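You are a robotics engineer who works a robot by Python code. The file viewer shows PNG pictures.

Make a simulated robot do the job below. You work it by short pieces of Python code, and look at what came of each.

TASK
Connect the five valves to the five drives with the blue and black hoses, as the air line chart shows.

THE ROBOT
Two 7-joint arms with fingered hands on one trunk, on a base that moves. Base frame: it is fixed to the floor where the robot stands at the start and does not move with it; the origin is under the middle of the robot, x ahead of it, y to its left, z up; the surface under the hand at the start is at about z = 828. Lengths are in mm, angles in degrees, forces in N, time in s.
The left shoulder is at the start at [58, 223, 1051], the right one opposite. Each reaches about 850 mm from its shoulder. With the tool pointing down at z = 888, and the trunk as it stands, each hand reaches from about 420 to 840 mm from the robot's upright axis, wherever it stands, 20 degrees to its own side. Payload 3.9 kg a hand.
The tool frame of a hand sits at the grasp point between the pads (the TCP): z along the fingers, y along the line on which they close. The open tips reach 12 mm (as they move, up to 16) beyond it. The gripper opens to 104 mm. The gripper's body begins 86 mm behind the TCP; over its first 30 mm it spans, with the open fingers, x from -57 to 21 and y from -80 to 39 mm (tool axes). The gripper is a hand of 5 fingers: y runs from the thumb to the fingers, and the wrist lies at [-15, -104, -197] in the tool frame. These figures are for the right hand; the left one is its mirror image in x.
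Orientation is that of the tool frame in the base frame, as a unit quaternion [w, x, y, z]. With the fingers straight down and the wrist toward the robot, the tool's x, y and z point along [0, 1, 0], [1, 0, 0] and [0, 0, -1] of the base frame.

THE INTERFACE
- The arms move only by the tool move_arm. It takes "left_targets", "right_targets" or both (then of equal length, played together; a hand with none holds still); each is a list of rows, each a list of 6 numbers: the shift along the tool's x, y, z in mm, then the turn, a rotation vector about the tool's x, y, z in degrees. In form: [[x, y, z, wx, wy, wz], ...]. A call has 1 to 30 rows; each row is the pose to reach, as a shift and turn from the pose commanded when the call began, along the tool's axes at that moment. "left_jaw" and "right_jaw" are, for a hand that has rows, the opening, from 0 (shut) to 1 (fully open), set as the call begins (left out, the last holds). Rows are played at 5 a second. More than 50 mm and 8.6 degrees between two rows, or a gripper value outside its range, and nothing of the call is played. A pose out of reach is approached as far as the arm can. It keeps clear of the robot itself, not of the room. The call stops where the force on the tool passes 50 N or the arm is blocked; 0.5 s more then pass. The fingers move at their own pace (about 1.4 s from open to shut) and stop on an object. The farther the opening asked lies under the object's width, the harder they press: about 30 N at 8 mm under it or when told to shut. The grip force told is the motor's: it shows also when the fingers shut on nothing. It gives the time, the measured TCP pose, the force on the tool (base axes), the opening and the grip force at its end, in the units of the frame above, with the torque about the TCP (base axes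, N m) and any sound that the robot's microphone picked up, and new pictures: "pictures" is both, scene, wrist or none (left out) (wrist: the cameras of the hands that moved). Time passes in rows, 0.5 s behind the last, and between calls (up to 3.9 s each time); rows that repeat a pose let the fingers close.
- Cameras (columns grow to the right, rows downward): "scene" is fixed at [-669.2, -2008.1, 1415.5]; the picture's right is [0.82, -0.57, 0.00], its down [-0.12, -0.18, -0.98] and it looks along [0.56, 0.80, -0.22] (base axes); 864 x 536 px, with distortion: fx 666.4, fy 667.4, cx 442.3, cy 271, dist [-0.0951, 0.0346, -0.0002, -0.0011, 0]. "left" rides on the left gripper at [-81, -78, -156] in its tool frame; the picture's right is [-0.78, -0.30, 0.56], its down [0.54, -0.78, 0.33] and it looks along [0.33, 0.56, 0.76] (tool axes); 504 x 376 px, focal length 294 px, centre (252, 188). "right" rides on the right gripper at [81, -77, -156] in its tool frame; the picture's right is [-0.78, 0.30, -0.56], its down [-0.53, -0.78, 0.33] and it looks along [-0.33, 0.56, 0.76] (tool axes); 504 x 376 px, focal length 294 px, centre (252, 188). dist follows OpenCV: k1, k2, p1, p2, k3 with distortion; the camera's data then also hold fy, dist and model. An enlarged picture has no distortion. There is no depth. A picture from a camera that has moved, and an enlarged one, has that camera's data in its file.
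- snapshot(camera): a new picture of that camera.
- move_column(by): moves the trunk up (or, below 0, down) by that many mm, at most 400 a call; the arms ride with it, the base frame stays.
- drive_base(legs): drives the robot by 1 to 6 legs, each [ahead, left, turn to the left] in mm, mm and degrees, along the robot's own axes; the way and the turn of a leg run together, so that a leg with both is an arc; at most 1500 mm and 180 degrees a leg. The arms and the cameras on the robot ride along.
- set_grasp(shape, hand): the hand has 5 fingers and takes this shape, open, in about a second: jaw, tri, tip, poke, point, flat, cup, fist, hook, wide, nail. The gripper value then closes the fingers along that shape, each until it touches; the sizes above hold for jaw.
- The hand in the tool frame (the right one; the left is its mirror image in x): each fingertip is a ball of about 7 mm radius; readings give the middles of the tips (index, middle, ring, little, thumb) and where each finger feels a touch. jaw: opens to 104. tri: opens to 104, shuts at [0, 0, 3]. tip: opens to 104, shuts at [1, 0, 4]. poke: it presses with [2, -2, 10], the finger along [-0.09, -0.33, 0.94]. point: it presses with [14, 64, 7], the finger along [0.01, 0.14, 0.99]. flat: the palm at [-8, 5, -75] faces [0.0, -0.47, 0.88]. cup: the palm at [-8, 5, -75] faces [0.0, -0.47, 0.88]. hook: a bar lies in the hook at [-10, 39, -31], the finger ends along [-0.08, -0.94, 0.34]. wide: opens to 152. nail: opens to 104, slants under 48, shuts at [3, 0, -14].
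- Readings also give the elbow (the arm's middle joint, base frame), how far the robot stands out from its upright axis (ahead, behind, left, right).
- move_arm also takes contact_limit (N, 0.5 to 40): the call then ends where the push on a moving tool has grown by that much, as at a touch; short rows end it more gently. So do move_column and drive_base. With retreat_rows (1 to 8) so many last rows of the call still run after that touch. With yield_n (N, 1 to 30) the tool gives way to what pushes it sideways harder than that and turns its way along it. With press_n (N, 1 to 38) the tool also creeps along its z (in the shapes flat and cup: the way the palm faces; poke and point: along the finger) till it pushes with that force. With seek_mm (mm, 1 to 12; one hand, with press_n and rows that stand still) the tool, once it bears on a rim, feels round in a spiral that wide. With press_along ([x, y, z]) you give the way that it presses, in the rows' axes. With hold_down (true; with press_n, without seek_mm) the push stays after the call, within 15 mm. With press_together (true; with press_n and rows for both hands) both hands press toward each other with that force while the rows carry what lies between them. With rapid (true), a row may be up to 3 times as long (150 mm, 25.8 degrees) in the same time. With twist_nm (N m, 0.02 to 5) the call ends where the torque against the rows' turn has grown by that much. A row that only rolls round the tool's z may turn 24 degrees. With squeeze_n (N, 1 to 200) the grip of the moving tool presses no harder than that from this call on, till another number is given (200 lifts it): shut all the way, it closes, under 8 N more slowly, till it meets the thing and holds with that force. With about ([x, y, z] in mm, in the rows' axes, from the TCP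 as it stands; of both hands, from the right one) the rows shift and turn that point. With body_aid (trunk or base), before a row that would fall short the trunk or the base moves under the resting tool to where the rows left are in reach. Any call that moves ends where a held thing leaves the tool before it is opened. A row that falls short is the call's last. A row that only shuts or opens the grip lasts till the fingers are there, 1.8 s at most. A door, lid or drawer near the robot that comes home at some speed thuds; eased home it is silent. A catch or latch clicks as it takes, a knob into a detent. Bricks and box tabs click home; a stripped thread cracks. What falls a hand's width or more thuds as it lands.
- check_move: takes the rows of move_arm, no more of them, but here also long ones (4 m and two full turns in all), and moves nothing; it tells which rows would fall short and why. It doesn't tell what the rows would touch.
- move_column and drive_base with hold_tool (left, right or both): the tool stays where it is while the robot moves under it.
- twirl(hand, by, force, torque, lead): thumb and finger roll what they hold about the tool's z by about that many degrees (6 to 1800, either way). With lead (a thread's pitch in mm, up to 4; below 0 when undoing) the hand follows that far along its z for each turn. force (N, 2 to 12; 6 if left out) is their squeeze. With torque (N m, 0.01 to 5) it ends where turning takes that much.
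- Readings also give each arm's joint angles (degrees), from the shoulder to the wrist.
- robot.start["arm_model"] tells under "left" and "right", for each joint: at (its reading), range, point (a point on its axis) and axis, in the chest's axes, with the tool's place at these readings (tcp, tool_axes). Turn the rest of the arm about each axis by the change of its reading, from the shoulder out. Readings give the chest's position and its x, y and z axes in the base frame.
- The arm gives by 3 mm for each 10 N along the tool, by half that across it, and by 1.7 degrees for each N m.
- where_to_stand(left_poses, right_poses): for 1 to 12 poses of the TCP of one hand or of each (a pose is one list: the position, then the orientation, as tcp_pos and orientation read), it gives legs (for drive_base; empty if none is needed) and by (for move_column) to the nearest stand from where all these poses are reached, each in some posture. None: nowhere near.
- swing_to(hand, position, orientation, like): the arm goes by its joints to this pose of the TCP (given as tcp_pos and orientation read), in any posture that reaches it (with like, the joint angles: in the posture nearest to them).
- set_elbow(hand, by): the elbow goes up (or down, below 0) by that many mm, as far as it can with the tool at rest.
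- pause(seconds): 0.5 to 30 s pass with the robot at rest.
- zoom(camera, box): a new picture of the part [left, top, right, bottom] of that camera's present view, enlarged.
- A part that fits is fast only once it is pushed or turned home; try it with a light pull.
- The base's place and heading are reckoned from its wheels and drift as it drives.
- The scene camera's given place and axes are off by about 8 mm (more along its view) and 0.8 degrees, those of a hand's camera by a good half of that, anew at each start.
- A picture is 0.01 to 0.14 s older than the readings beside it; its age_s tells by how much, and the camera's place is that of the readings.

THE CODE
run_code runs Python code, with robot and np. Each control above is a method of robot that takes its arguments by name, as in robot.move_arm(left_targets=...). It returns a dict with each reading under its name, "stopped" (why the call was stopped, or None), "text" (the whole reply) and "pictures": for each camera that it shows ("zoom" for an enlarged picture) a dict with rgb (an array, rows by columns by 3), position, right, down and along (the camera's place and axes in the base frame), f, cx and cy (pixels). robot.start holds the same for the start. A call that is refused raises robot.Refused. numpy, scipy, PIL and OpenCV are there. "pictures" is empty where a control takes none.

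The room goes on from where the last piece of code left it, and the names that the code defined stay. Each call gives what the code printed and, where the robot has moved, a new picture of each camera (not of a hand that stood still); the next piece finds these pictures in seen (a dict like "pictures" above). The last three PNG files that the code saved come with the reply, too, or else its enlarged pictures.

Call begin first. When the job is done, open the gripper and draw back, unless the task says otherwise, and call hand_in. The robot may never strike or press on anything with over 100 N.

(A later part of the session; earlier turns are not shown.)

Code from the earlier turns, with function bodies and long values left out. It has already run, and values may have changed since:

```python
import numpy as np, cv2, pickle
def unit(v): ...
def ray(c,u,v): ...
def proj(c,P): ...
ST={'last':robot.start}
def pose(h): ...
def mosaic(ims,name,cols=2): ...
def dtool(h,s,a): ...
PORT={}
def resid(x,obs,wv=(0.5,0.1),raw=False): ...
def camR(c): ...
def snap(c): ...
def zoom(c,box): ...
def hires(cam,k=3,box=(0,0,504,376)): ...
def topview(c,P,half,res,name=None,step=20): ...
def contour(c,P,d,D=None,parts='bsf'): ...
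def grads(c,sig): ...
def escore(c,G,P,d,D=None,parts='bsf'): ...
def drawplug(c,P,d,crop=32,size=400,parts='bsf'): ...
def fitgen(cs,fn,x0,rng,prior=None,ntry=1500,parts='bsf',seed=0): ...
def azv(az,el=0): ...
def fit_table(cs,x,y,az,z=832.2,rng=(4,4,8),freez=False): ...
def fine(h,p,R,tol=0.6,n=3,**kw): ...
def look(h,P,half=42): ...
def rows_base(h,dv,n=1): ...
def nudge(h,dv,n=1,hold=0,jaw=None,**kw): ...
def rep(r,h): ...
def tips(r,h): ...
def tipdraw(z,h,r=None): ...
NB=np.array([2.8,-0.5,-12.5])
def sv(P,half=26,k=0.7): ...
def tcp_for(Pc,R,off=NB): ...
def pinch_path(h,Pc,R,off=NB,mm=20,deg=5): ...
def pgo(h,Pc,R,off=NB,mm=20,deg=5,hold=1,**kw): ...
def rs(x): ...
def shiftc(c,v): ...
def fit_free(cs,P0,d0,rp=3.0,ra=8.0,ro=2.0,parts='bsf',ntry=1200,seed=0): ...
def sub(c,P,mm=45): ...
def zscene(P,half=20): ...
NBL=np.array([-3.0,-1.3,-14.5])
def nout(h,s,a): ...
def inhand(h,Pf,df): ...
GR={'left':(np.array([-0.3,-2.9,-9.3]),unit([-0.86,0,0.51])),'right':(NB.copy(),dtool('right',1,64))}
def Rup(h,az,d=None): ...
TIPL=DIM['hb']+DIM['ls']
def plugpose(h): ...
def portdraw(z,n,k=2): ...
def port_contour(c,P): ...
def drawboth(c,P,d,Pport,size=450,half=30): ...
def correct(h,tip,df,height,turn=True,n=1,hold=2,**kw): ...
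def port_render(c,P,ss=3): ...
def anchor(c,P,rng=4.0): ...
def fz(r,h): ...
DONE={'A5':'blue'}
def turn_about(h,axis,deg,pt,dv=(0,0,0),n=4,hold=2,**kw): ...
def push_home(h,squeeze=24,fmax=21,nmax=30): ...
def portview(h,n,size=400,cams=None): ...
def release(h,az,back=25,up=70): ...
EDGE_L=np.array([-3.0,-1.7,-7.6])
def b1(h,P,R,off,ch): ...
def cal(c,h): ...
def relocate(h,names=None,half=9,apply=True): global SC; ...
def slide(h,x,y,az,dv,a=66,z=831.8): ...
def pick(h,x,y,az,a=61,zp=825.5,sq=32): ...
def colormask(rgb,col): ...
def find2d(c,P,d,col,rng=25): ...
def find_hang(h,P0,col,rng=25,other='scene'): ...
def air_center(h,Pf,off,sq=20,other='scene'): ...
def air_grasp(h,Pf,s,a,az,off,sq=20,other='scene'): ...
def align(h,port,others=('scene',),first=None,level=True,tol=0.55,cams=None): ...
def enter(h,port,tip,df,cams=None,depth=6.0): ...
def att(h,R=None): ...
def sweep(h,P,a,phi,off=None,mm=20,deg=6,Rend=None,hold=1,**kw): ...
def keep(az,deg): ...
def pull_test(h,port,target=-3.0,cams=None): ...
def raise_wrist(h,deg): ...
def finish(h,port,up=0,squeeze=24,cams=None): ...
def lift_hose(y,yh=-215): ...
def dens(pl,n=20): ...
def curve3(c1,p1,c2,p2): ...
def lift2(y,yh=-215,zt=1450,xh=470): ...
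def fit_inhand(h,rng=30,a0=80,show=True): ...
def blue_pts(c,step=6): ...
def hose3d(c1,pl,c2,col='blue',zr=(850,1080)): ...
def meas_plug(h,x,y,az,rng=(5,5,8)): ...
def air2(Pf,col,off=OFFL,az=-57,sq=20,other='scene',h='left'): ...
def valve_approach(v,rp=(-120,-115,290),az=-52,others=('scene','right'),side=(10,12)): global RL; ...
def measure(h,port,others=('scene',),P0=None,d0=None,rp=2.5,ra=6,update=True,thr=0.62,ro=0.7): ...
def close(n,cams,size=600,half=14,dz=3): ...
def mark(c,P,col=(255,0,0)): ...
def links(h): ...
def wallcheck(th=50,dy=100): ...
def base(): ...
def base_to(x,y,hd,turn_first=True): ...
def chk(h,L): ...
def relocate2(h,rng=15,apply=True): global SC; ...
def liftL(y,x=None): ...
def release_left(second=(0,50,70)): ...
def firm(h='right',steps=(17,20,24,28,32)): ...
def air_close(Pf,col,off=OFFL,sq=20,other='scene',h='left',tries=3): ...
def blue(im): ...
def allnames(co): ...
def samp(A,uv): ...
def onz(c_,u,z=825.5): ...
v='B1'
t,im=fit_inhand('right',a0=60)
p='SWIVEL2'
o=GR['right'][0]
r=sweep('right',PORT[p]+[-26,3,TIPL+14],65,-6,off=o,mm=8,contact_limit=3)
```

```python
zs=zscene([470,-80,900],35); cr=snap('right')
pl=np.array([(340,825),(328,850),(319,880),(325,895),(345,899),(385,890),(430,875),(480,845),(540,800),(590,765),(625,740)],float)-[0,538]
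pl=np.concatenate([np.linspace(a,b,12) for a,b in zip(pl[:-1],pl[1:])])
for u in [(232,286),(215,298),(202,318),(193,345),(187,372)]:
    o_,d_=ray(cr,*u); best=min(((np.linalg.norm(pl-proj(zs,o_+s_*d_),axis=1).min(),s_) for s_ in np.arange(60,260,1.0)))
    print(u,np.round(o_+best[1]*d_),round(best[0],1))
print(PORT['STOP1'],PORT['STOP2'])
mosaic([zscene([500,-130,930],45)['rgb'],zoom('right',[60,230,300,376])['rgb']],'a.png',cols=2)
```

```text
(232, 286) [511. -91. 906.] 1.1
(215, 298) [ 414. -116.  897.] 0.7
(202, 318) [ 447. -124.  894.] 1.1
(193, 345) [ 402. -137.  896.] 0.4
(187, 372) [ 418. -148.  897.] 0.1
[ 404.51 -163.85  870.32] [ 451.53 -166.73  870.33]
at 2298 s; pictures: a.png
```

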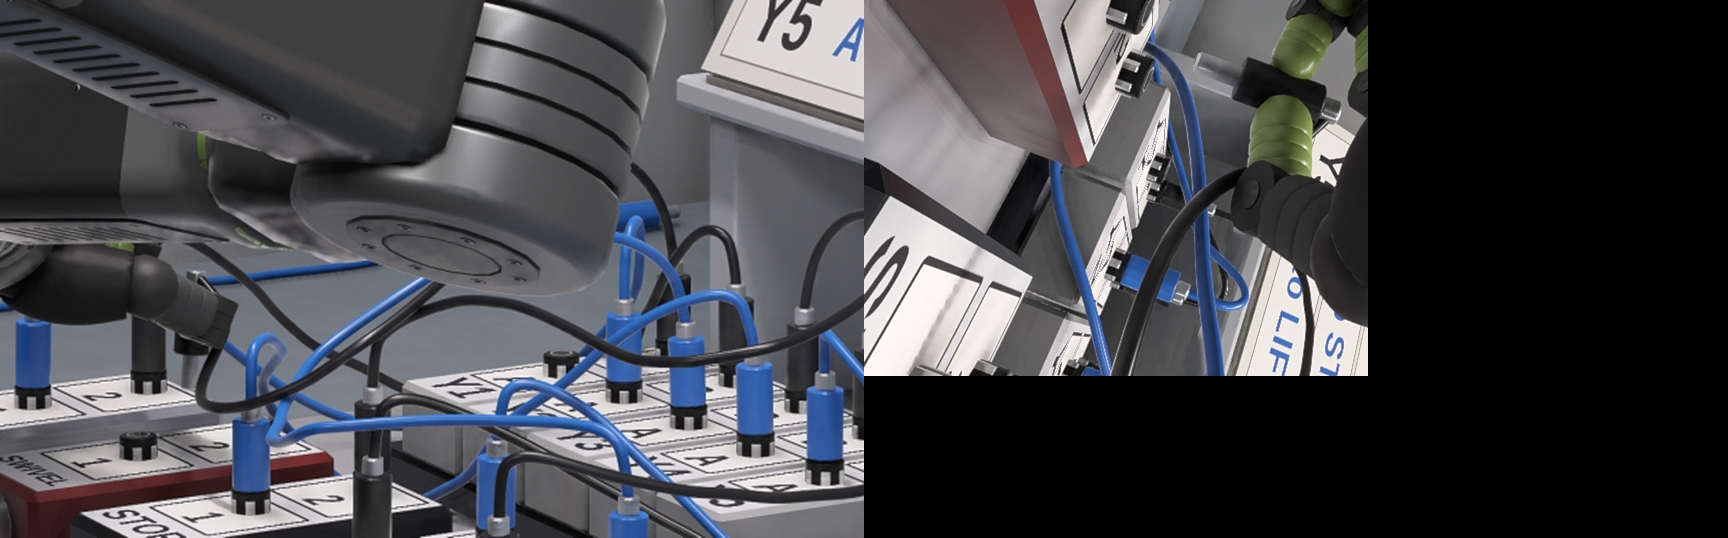

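```python
r=sweep('right',PORT[p]+[0,1,TIPL+8],65,-6,off=o,mm=5,contact_limit=3)
print(r['right_touch'])
m=measure('right',p,others=('left',))
mosaic(list(m[2])+close(p,('right','left'),size=560,half=20,dz=8),'a.png',cols=2)
```

```text
t 2300.2 pos [467.5, -76.7, 902.8] F [-0.3, 0.9, 0.1] T [0.01, 0.02, 0.01] open 5.1 grip 20.6 
   J [65.8, 3.6, -103.4, 96.6, -10.3, -63.6, 18.0] elbow [314.0, -460.0, 1065.3]
[[3.5, 4.1, -11.5], None, None, None, [2.8, -7.0, -11.3]]
  meas tip [-1.42  0.8   8.62] dir [-0.11 -0.03 -0.99] off -0.29 [0.36, 0.3] anch [(0.77, array([ 0.1, -0.5,  0. ])), (0.74, array([-1.2,  0.2, -1.2]))] | tool [ 2.87 -2.13 -8.57] a=71.0
at 2300 s; pictures: scene, right, a.png
```

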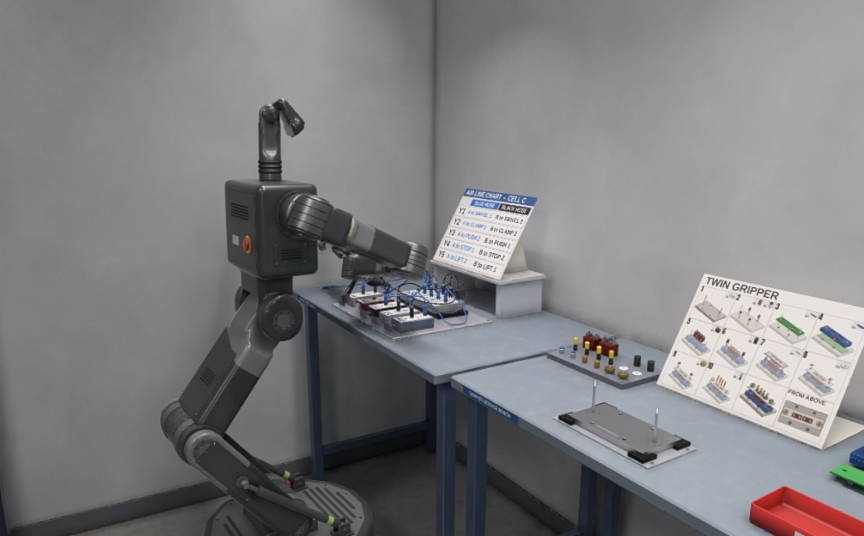

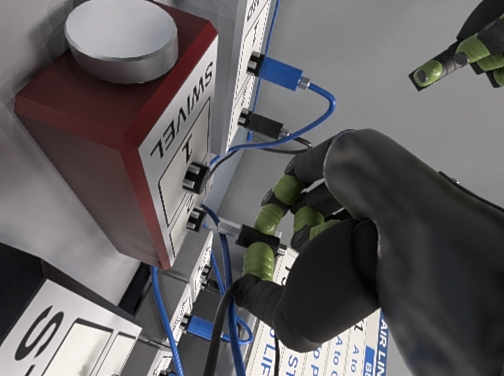

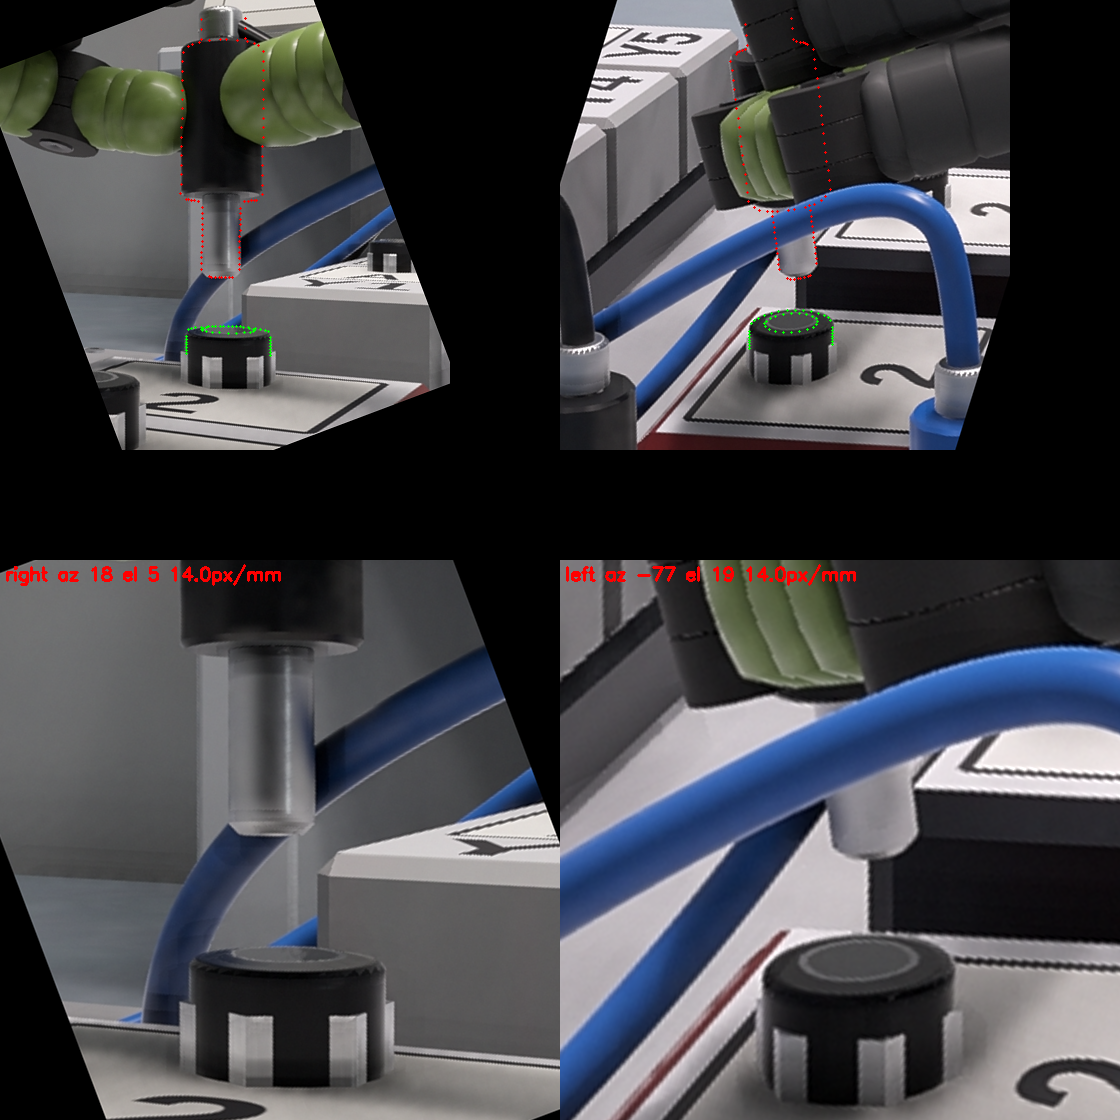

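```python
r=correct('right',m[0],unit(keep(-6,1.0)(m[1])),3.0,turn=True,n=2,contact_limit=4); rep(r,'right'); print(att('right'),r['right_elbow'])
m=measure('right',p,others=('left',))
print(snap('right')['position'])
mosaic(close(p,('right','left'),size=560),'a.png',cols=2)
```

```text
t 2301.4 pos [467.1, -78.2, 898.5] F [-0.21, 0.62, -0.48] T [0.01, 0.01, 0.01] open 5.1 grip 20.1 
(np.float64(70.0743685133295), np.float64(-6.31028435900123)) [303.2, -461.0, 1052.0]
  meas tip [0.49 0.1  3.06] dir [-0.02  0.02 -1.  ] off 0.21 [0.35, 0.36] anch [(0.75, array([ 0.2, -0.4,  1.6])), (0.75, array([-1.2,  0.2, -1.1]))] | tool [ 1.5  -2.41 -8.92] a=71.4
[ 290.91 -135.06  872.78]
at 2301 s; pictures: scene, right, a.png
```

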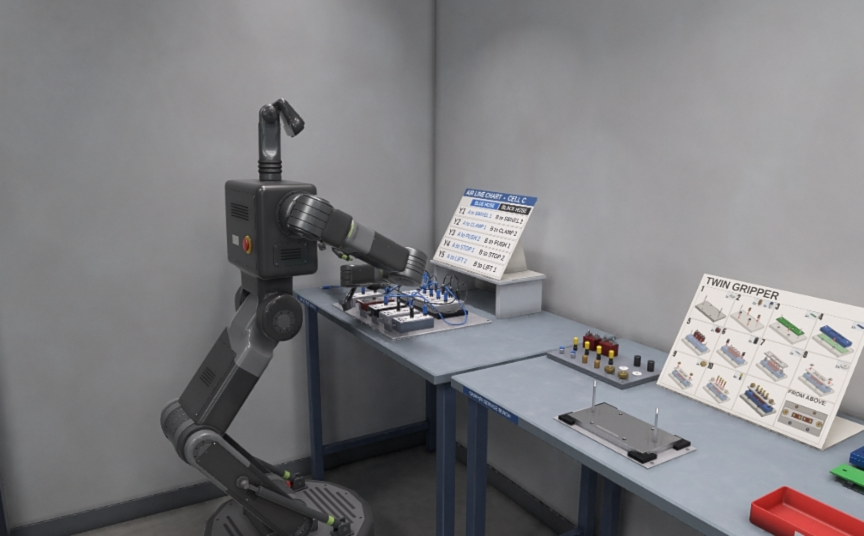

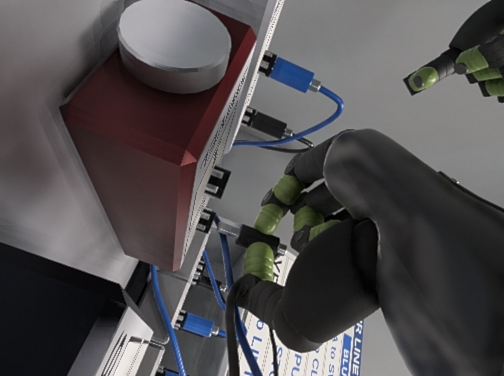

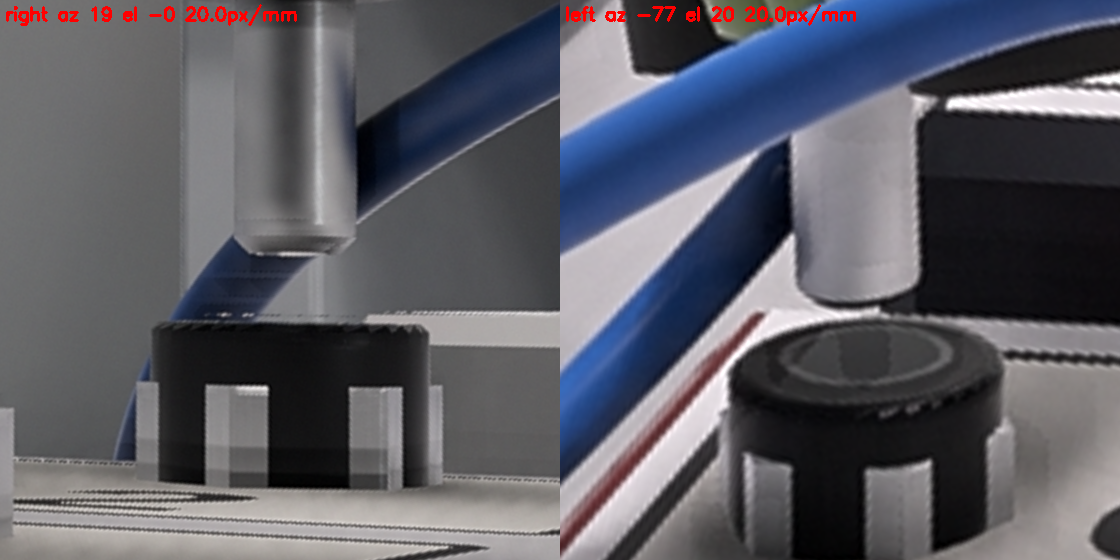

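```python
o=GR['right'][0]; pp,R0=pose('right'); Pc=pp+R0@o; print(Pc-PORT[p])
sweep('right',Pc+[6,-2,1],64,-6,off=o,mm=5,contact_limit=3)
r=sweep('right',Pc+[32,-8,-2],64,-6,off=o,mm=5,contact_limit=3,hold=3)
i1=look('left',PORT[p]+[10,0,10],60)['rgb']; print(r['right_touch'])
sweep('right',Pc+[6,-2,2],64,-6,off=o,mm=6,contact_limit=3)
r=pgo('right',Pc+[0,0,1.5],R0,off=o,mm=4,hold=2,contact_limit=3)
m=measure('right',p,others=('left',))
mosaic(close(p,('right','left'),size=560,half=22,dz=6)+[i1],'a.png',cols=3)
```

```text
[ 1.15 -0.89 29.58]
t 2302.3 pos [473.5, -79.8, 897.8] F [-1.8, 0.7, -0.3] T [-0.04, 0.01, 0.04] open 5.1 grip 20.2 
   J [65.4, 4.7, -102.7, 96.1, -9.9, -61.2, 18.0] elbow [310.4, -463.7, 1061.9]
t 2304.3 pos [499.0, -86.3, 897.3] F [-0.35, -0.28, 0.55] T [0.01, -0.02, 0.0] open 5.1 grip 19.8 
   J [67.0, 5.4, -102.9, 92.7, -9.2, -57.1, 18.6] elbow [313.9, -468.3, 1072.7]
[[2.8, 3.5, -10.7], None, None, None, [3.6, -7.1, -10.6]]
t 2305.9 pos [471.3, -81.0, 898.8] F [1.0, -0.7, -0.3] T [0.01, 0.0, -0.01] open 5.1 grip 20.4 
   J [65.7, 4.7, -102.8, 96.5, -9.5, -61.5, 17.9] elbow [312.4, -464.1, 1065.6]
t 2306.9 pos [466.9, -77.7, 899.3] F [-0.32, 0.13, -0.12] T [-0.02, 0.01, 0.0] open 5.1 grip 20.2 
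   J [63.4, 3.7, -105.4, 95.5, -19.8, -64.4, 21.2] elbow [304.1, -459.7, 1055.8]
  meas tip [1.2  0.28 4.53] dir [-0.02  0.01 -1.  ] off -0.10 [0.3, 0.32] anch [(0.75, array([ 0.1, -0.3,  0.2])), (0.75, array([-1.2,  0.2, -1.1]))] | tool [ 1.88 -2.15 -7.93] a=71.5
at 2307 s; pictures: scene, a.png
```

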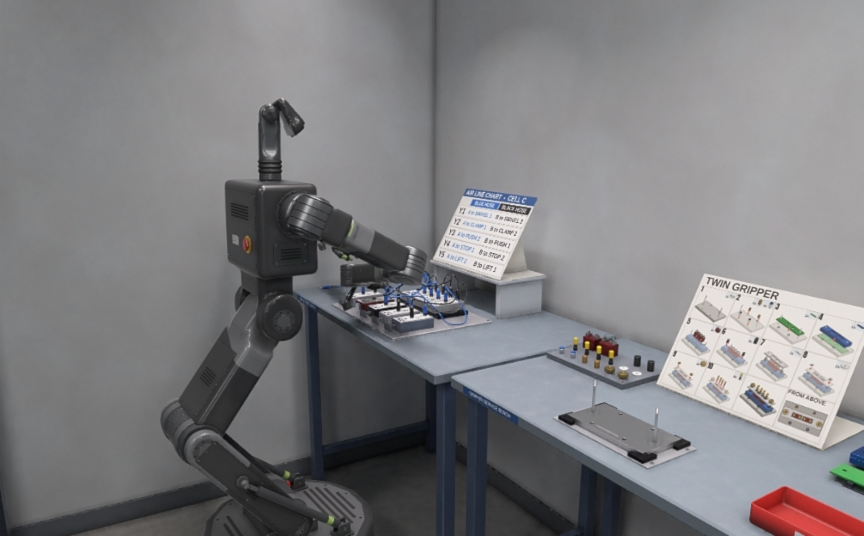

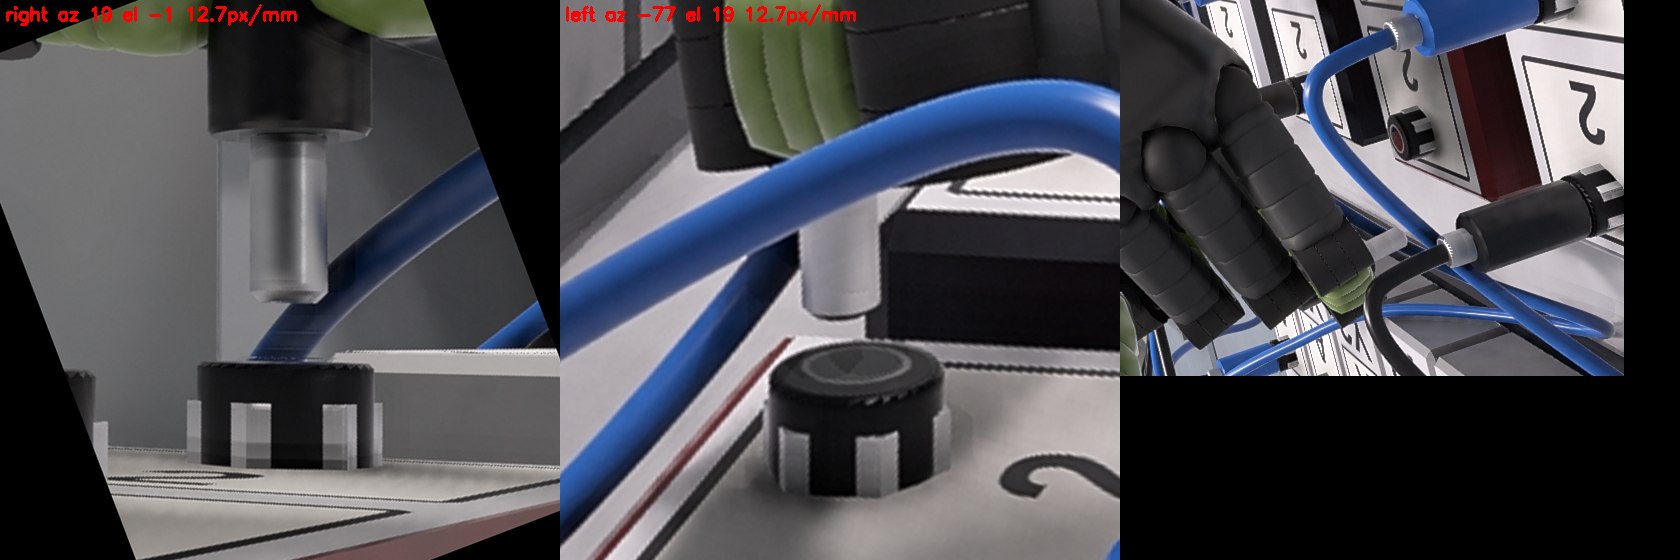

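```python
r=nudge('right',[-1.15,-0.3,-2.4],n=2,hold=2,contact_limit=3); rep(r,'right')
mosaic(close(p,('right','left'),size=560),'a.png',cols=2)
```

```text
t 2307.9 pos [467.0, -77.9, 898.1] F [0.24, -0.13, 0.22] T [-0.02, 0.03, 0.01] open 5.1 grip 20.1
at 2308 s; pictures: scene, a.png
```

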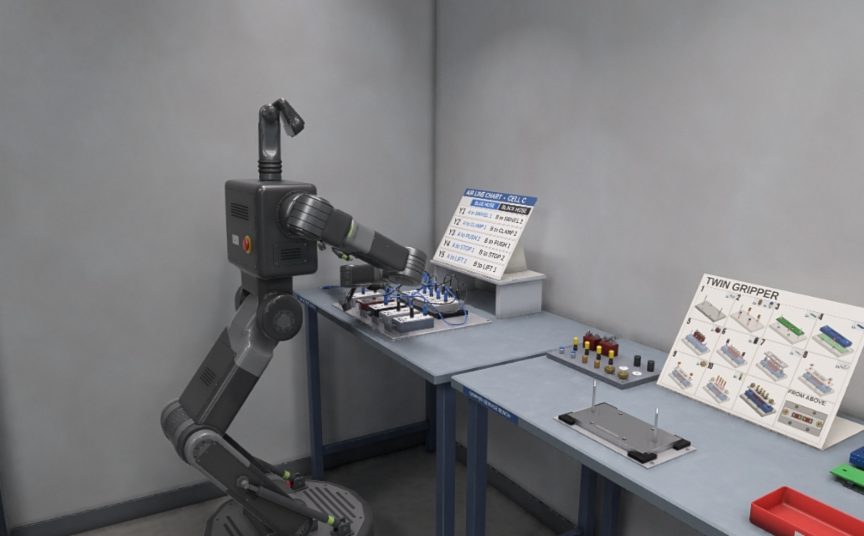

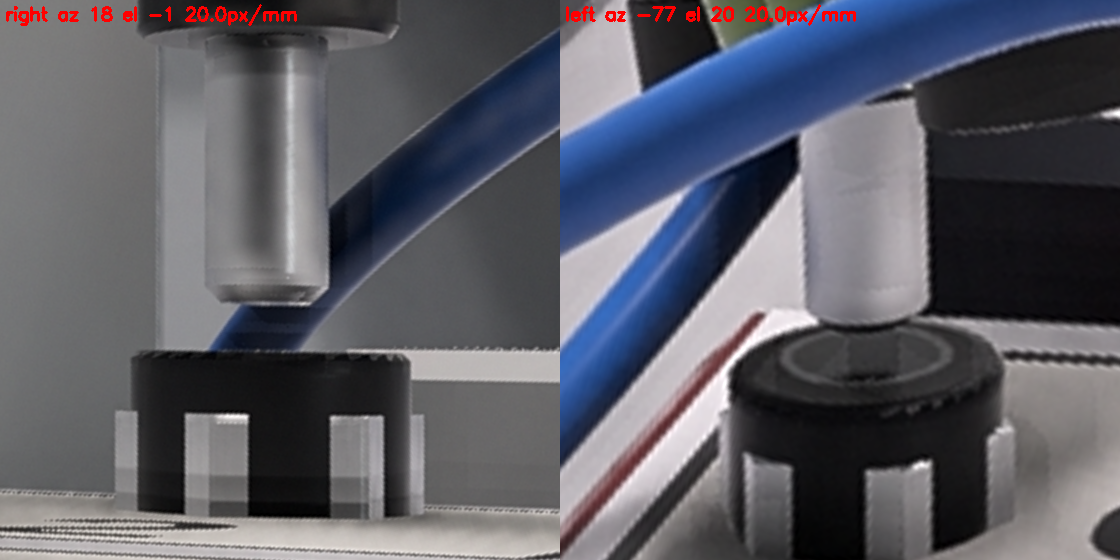

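```python
r=enter('right',p,np.array([0.0,0.2,2.3]),unit([-0.015,0,-1]),cams=('right','left'))
print(snap('right')['position'],ST['last']['right_elbow'])
mosaic(close(p,('right','left'),size=560,half=20,dz=8),'b.png',cols=2)
```

```text
enter -0.3:0.1,-0.1,0.0 | 1.7:-0.2,-0.4,0.8 | 3.7:0.1,-0.7,2.8 | 5.7:0.5,-0.8,3.5 | 6.0:0.4,0.6,3.3
   tips [4.2, 9.1, -13.7] [3.1, -12.4, -16.2] touch [[2.9, 3.9, -10.5], None, None, None, [3.7, -7.2, -11.5]]
[ 290.41 -135.05  863.8 ] [302.5, -460.1, 1048.1]
at 2311 s; pictures: scene, right, b.png
```

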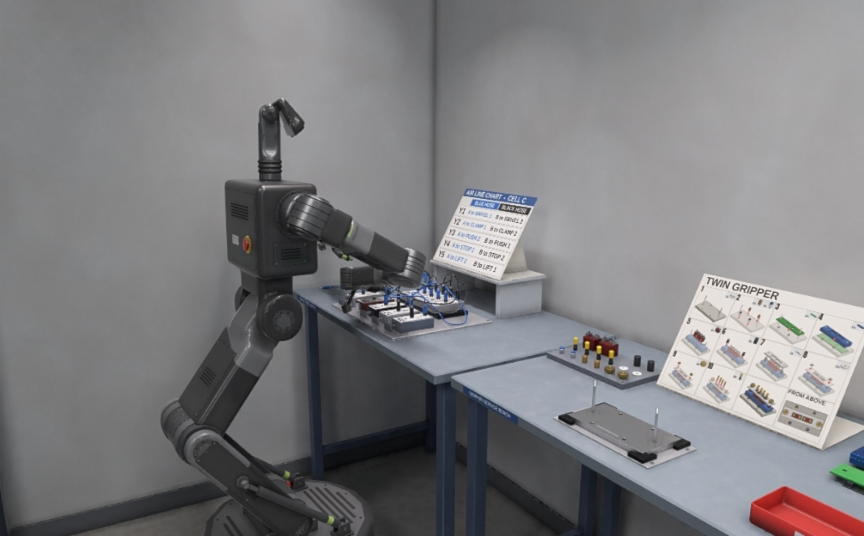

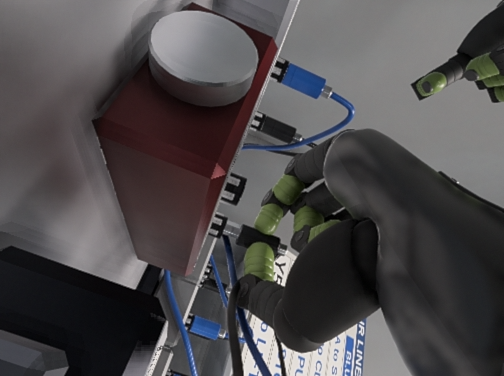

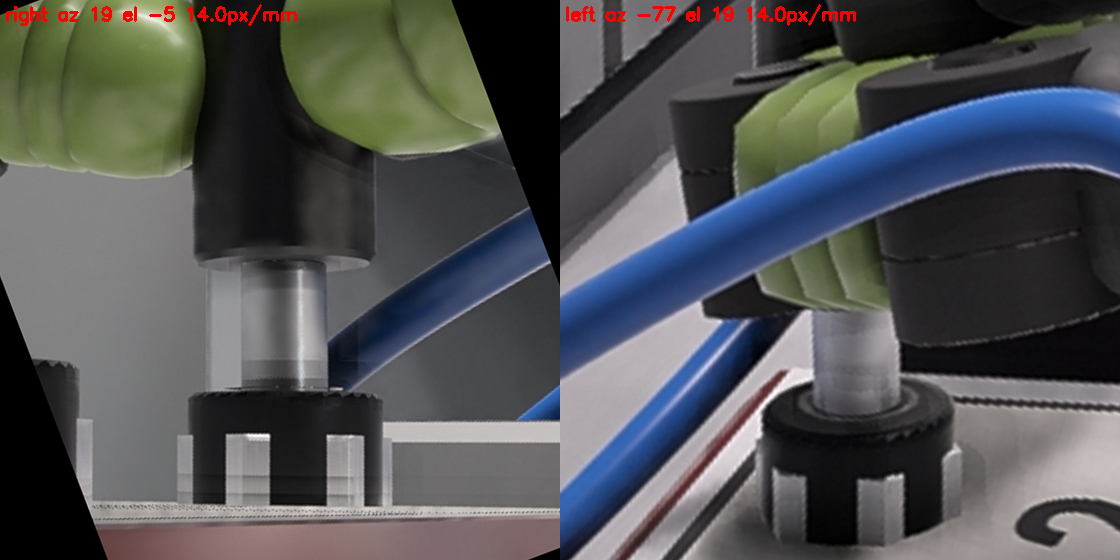

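```python
r=nudge('right',[0,0,-1.5],n=2,hold=1); rep(r,'right')
r=finish('right',p,up=4,cams=('right','left'))
```

```text
t 2312.3 pos [465.6, -78.6, 890.3] F [0.6, 0.2, 4.3] T [0.0, 0.04, 0.03] open 5.1 grip 20.0 
t 2313.6 pos [465.7, -78.1, 887.4] F [0.03, 1.32, 4.25] T [0.01, 0.02, 0.0] open 4.6 grip 8.3 
t 2314.8 pos [466.6, -77.9, 886.4] F [-0.46, -0.9, 4.44] T [0.02, 0.06, -0.03] open 4.5 grip 8.1 
   tips [2.6, 8.3, -12.6] [0.8, -12.1, -15.6] touch [[1.1, 3.8, -10.0], None, None, None, [1.7, -6.8, -10.0]]
  push 885.2/-1.5,0.0,3.7/2.8 | 885.1/0.5,0.0,6.0/3.1 | 884.0/0.6,0.3,7.9/3.1 | 881.9/0.0,-0.1,9.8/3.0 | 881.4/0.5,0.3,11.3/3.0 | 880.9/-0.6,-0.3,13.3/3.0 | 878.6/-0.2,-0.3,11.5/3.0 | heard: snap | 877.1/-0.9,-0.2,11.3/3.0 | 877.0/0.3,-1.1,15.0/3.0
   tips [3.2, 9.6, -12.6] [-0.7, -10.6, -15.9] touch [[1.0, 4.5, -8.6], None, None, None, [-0.6, -7.0, -11.1]]
snap True
  pull ['6.1@0.2', '-0.3@1.5', '-3.3@1.9']
pull held True
at 2326 s; pictures: scene, right, a.png
```

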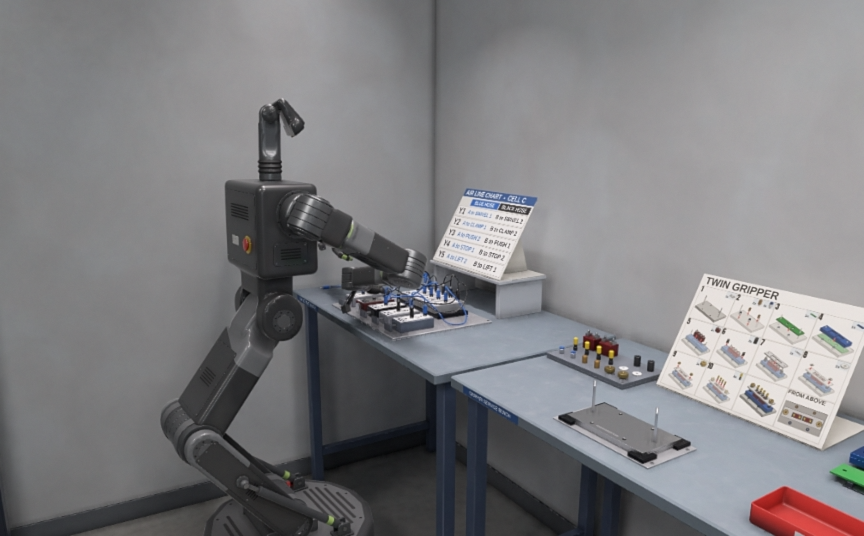

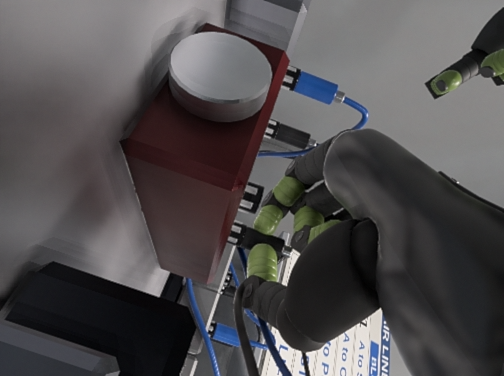

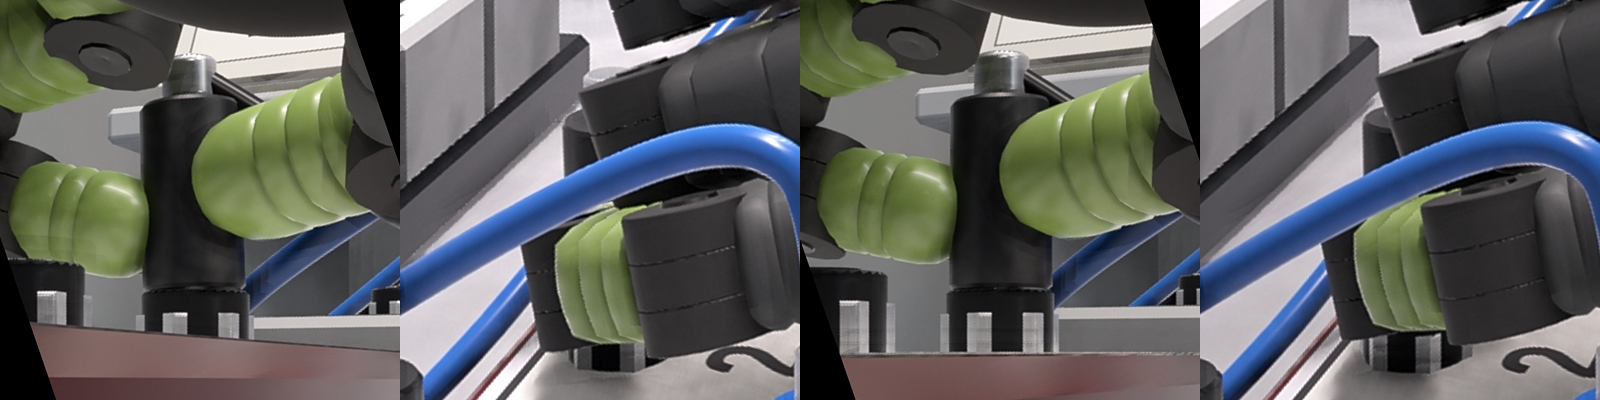

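```python
DONE[p]='black'
release('right',-6)
i1=look('right',PORT[p]+[0,-10,30],70)['rgb']
sweep('right',[400,-110,1050],50,10,off=NB,contact_limit=6)
sweep('right',[440,-230,1110],25,10,off=NB)
mosaic([zscene([500,-110,900],45)['rgb'],i1,look('left',PORT[p]+[0,0,30],50)['rgb'],snap('right')['rgb']],'a.png',cols=2)
```

```text
t 2328.9 pos [441.3, -76.1, 887.4] F [0.7, -0.3, 0.1] T [0.01, 0.03, -0.04] open 22.2 grip 0.1 
None
t 2330.7 pos [422.4, -73.5, 957.6] F [-0.5, -0.9, -0.5] T [0.01, -0.01, 0.03] open 22.2 grip 0.1 
None
t 2334.8 pos [409.7, -108.8, 1044.8] F [0.6, 0.4, -0.2] T [0.01, 0.01, 0.02] open 22.2 grip 0.0 
   J [85.2, 17.7, -89.4, 120.1, 34.3, -56.1, 0.6] elbow [335.9, -539.3, 1178.8]
t 2336.7 pos [446.5, -228.0, 1097.6] F [0.0, 0.1, 0.4] T [0.01, -0.01, 0.02] open 22.2 grip 0.1 
   J [97.3, 34.7, -83.9, 108.3, 94.8, -54.1, -33.3] elbow [298.8, -625.9, 1244.3]
at 2337 s; pictures: scene, right, a.png
```

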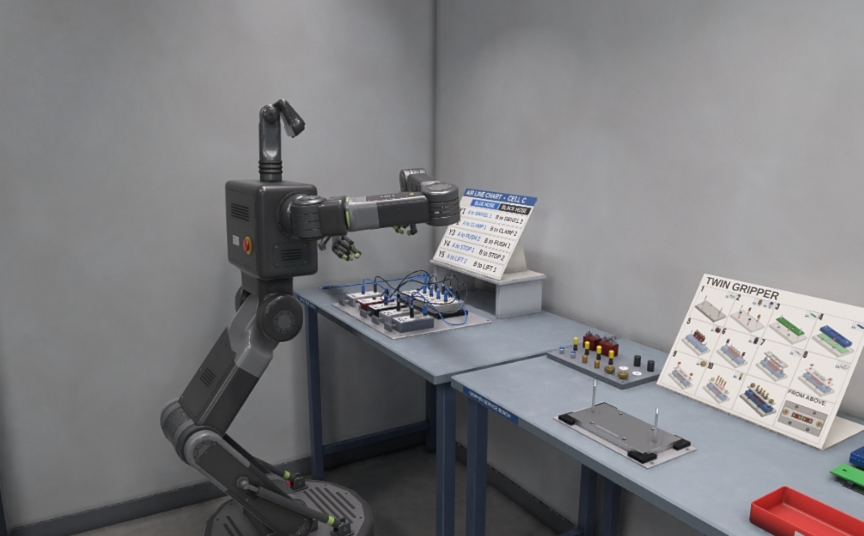

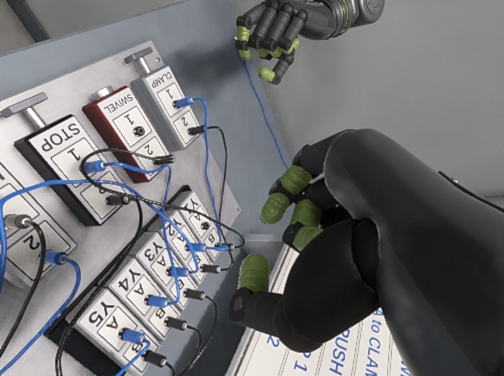

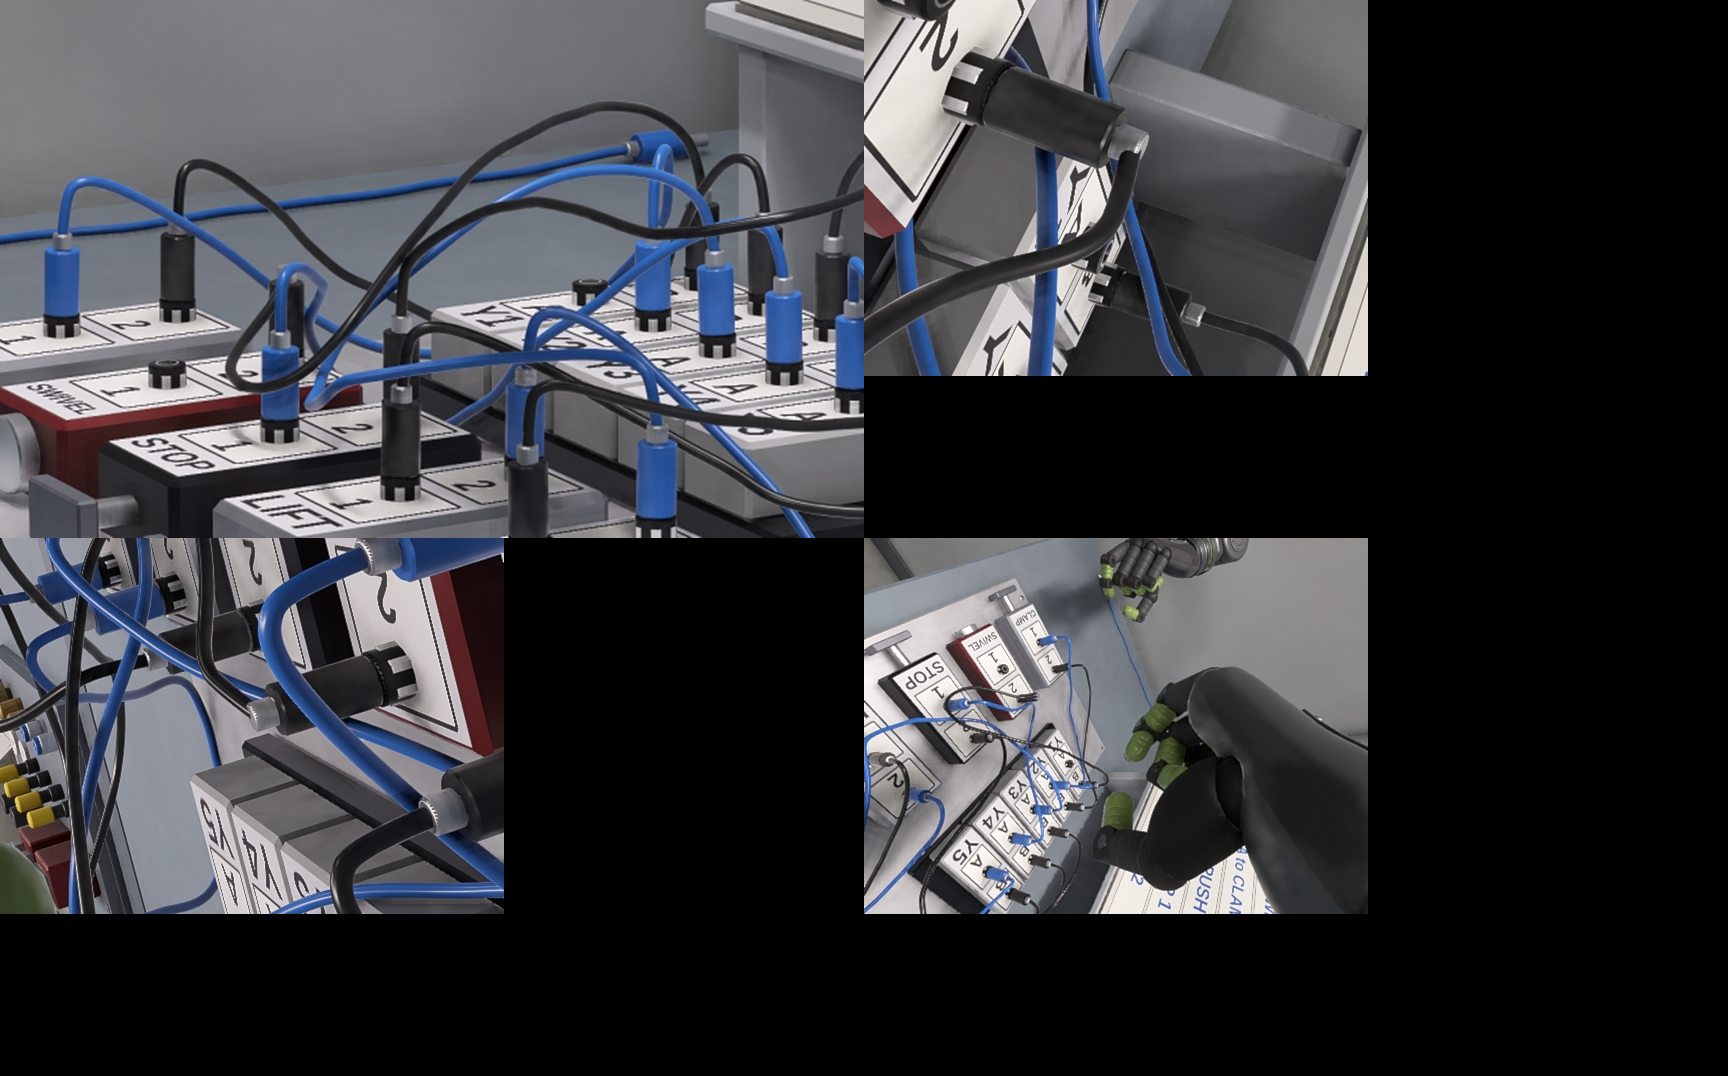

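```python
sweep('right',[450,-420,1120],10,0,off=NB)
sweep('left',[480,40,1060],30,-10,off=NBL)
sweep('left',[510,10,1085],5,40,off=NBL)
sweep('left',[410,-90,1130],-20,118,off=EDGE_L,jaw=0.3)
wallcheck(70,87)
```

```text
t 2339.6 pos [455.9, -419.3, 1109.9] F [-0.1, -0.5, 1.2] T [0.01, -0.03, 0.0] open 22.2 grip 0.2 
   J [93.8, 56.2, -76.0, 100.7, 114.4, -72.5, -47.8] elbow [215.7, -719.3, 1223.2]
t 2342.0 pos [490.5, 36.6, 1049.7] F [-0.2, 0.4, 0.6] T [0.0, 0.01, 0.0] open 31.3 grip 0.1 
   J [72.6, 66.8, -62.7, 98.4, 113.4, -64.5, -84.9] elbow [154.1, 284.2, 1173.8]
t 2345.4 pos [512.8, 12.6, 1070.3] F [0.1, 0.0, -0.4] T [0.01, 0.04, 0.01] open 31.3 grip 0.1 
   J [85.1, 58.4, -70.5, 98.0, 91.8, -67.4, -13.5] elbow [201.7, 255.3, 1194.0]
t 2348.7 pos [414.0, -89.5, 1123.1] F [0.3, 0.2, -0.4] T [-0.04, 0.02, -0.03] open 31.3 grip 0.1 
   J [93.3, 49.0, -70.4, 133.2, 63.7, -100.6, 111.5] elbow [243.4, 223.0, 1225.6]
left rel [[10.0, 223.0, 1208.0], [238.0, 460.0, 1224.0], [276.0, 170.0, 1304.0], [411.0, 146.0, 1123.0], [353.0, 89.0, 1297.0]]
   max y turning [-12. 281.  88. 200. 126.] end [[-203.0, -63.0, 1208.0], [-347.0, 232.0, 1224.0], [-62.0, 169.0, 1304.0], [6.0, 287.0, 1123.0], [40.0, 213.0, 1297.0]]
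right rel [[12.0, -223.0, 1208.0], [210.0, -484.0, 1231.0], [429.0, -289.0, 1308.0], [452.0, -184.0, 1109.0], [344.0, -263.0, 1248.0]]
   max y turning [-300. -204.   68.  126.   -2.] end [[217.0, -213.0, 1208.0], [530.0, -117.0, 1231.0], [422.0, 155.0, 1308.0], [331.0, 213.0, 1109.0], [368.0, 85.0, 1248.0]]
at 2349 s; pictures: scene, right, left
```

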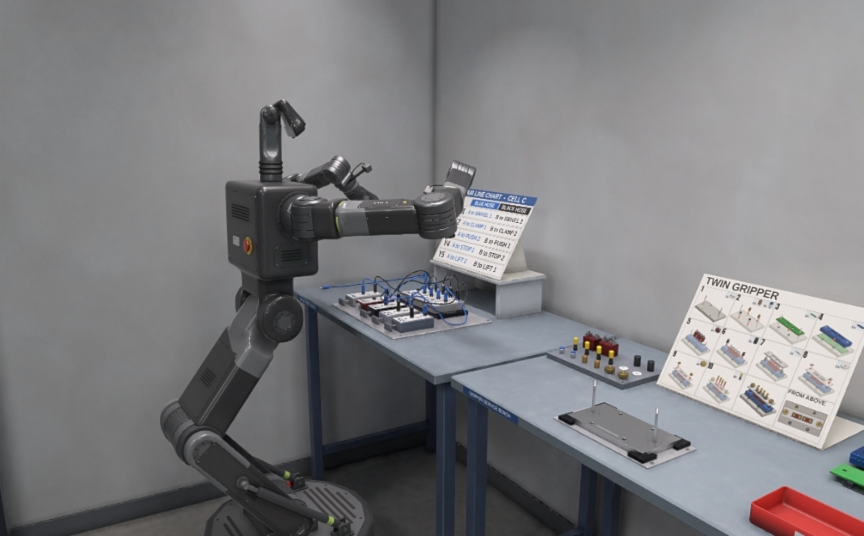

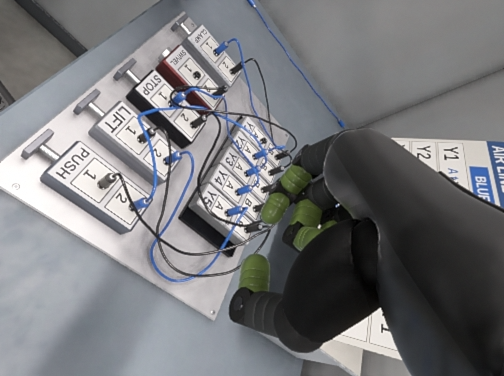

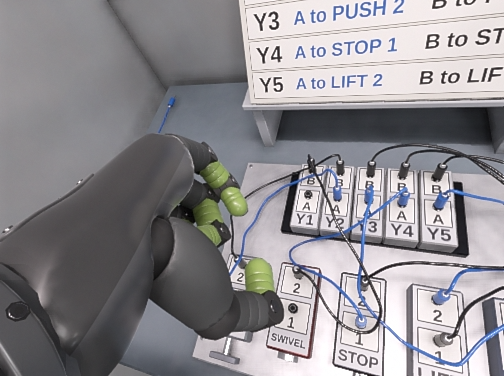

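```python
base_to(15,-150,70)
sweep('right',[440,270,1020],-15,10,off=NB)
sweep('right',[467,310,915],-29,-3,off=NB,contact_limit=5)
t1,im1=meas_plug('right',423,317,177,rng=(8,8,10))
print(np.round(links('right')))
mosaic([im1,snap('right')['rgb']],'a.png',cols=3)
```

```text
base [13.8, -144.4, 71.3] None L elbow [-340.6, 231.2, 1223.3] chest [5.0, -169.9, 1208.6] []
t 2356.7 pos [438.0, 267.8, 1008.6] F [-0.2, -0.5, -0.3] T [0.03, 0.01, -0.03] open 22.2 grip 0.1 
   J [90.4, 60.6, -90.2, 88.5, 105.2, -52.3, -1.4] elbow [548.8, -126.4, 1204.2]
t 2362.1 pos [463.3, 310.7, 903.1] F [-0.4, -0.2, 0.0] T [-0.04, 0.02, 0.03] open 22.2 grip 0.0 
   J [74.1, 52.7, -86.7, 68.2, 119.7, -41.6, -9.7] elbow [527.4, -91.9, 1139.3]
  plug [421.55 315.82 177.14] 0.37
[[ 229. -206. 1203.]
 [ 530.  -92. 1141.]
 [ 565.  201. 1069.]
 [ 463.  311.  903.]
 [ 464.  233. 1079.]]
at 2362 s; pictures: scene, right, left, a.png
```

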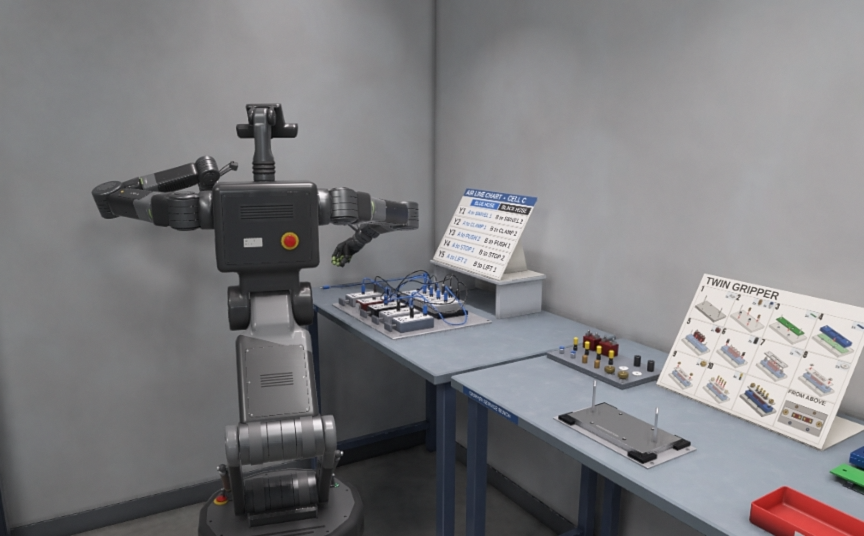

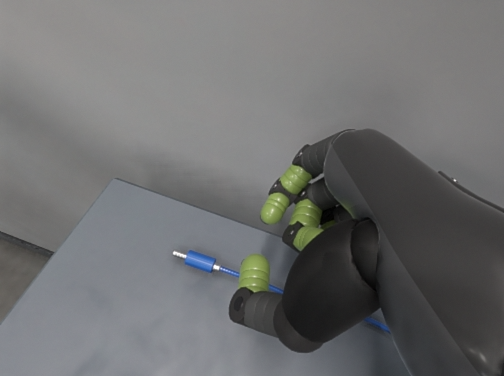

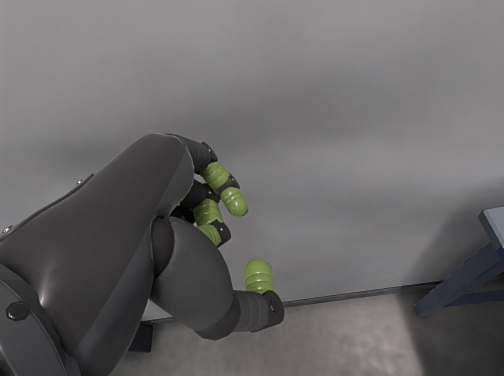

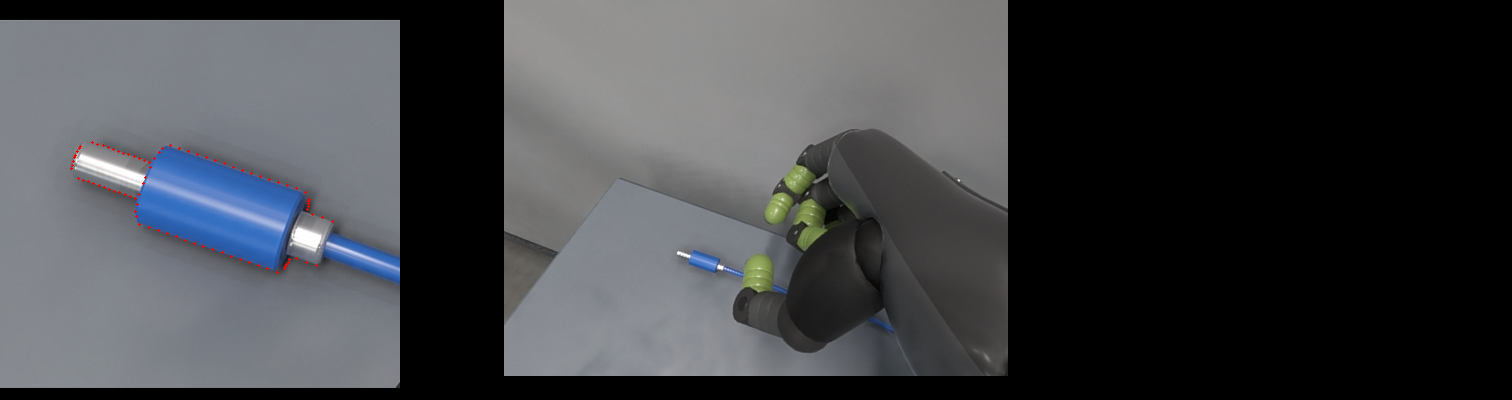

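```python
pick('right',t1[0],t1[1],t1[2],sq=14)
```

```text
t 2363.3 pos [460.7, 315.2, 860.6] F [-0.31, -0.08, -0.22] T [-0.01, 0.01, 0.04] open 23.6 grip 0.2 
   J [68.7, 49.4, -84.4, 63.1, 121.1, -39.9, -14.9] elbow [519.5, -79.1, 1118.5]
  plug [422.85 317.43 177.14] 0.4
t 2368.9 pos [419.0, 318.8, 815.0] F [-1.0, -0.2, 0.6] T [0.01, -0.01, -0.02] open 23.7 grip 0.1 ["stopped in row 14 (right hand): the force on the tool changed by as much as was asked; the commanded pose now lies on the row's line, as far along as the tool got"]
   tips [2.8, 18.5, -13.3] [3.5, -20.0, -15.2] touch [[-2.5, 22.0, -8.2], None, None, None, [-1.2, -22.3, -8.1]]
  height over plan 1.8
t 2371.0 pos [419.4, 319.0, 813.7] F [-0.02, -0.52, 3.03] T [0.0, 0.01, -0.02] open 9.1 grip 4.7 
   tips [4.0, 8.9, -14.0] [3.0, -13.8, -15.7] touch [[3.2, 6.4, -12.4], None, None, None, [1.8, -8.1, -13.3]]
t 2374.4 pos [420.8, 319.7, 826.2] F [0.06, 0.14, -0.09] T [0.0, -0.02, -0.01] open 6.3 grip 6.4 
   tips [4.0, 9.4, -13.3] [2.7, -13.4, -14.7] touch [[3.0, 3.9, -12.5], None, None, None, [1.7, -8.2, -13.4]]
at 2374 s; pictures: scene, right, a.png
```

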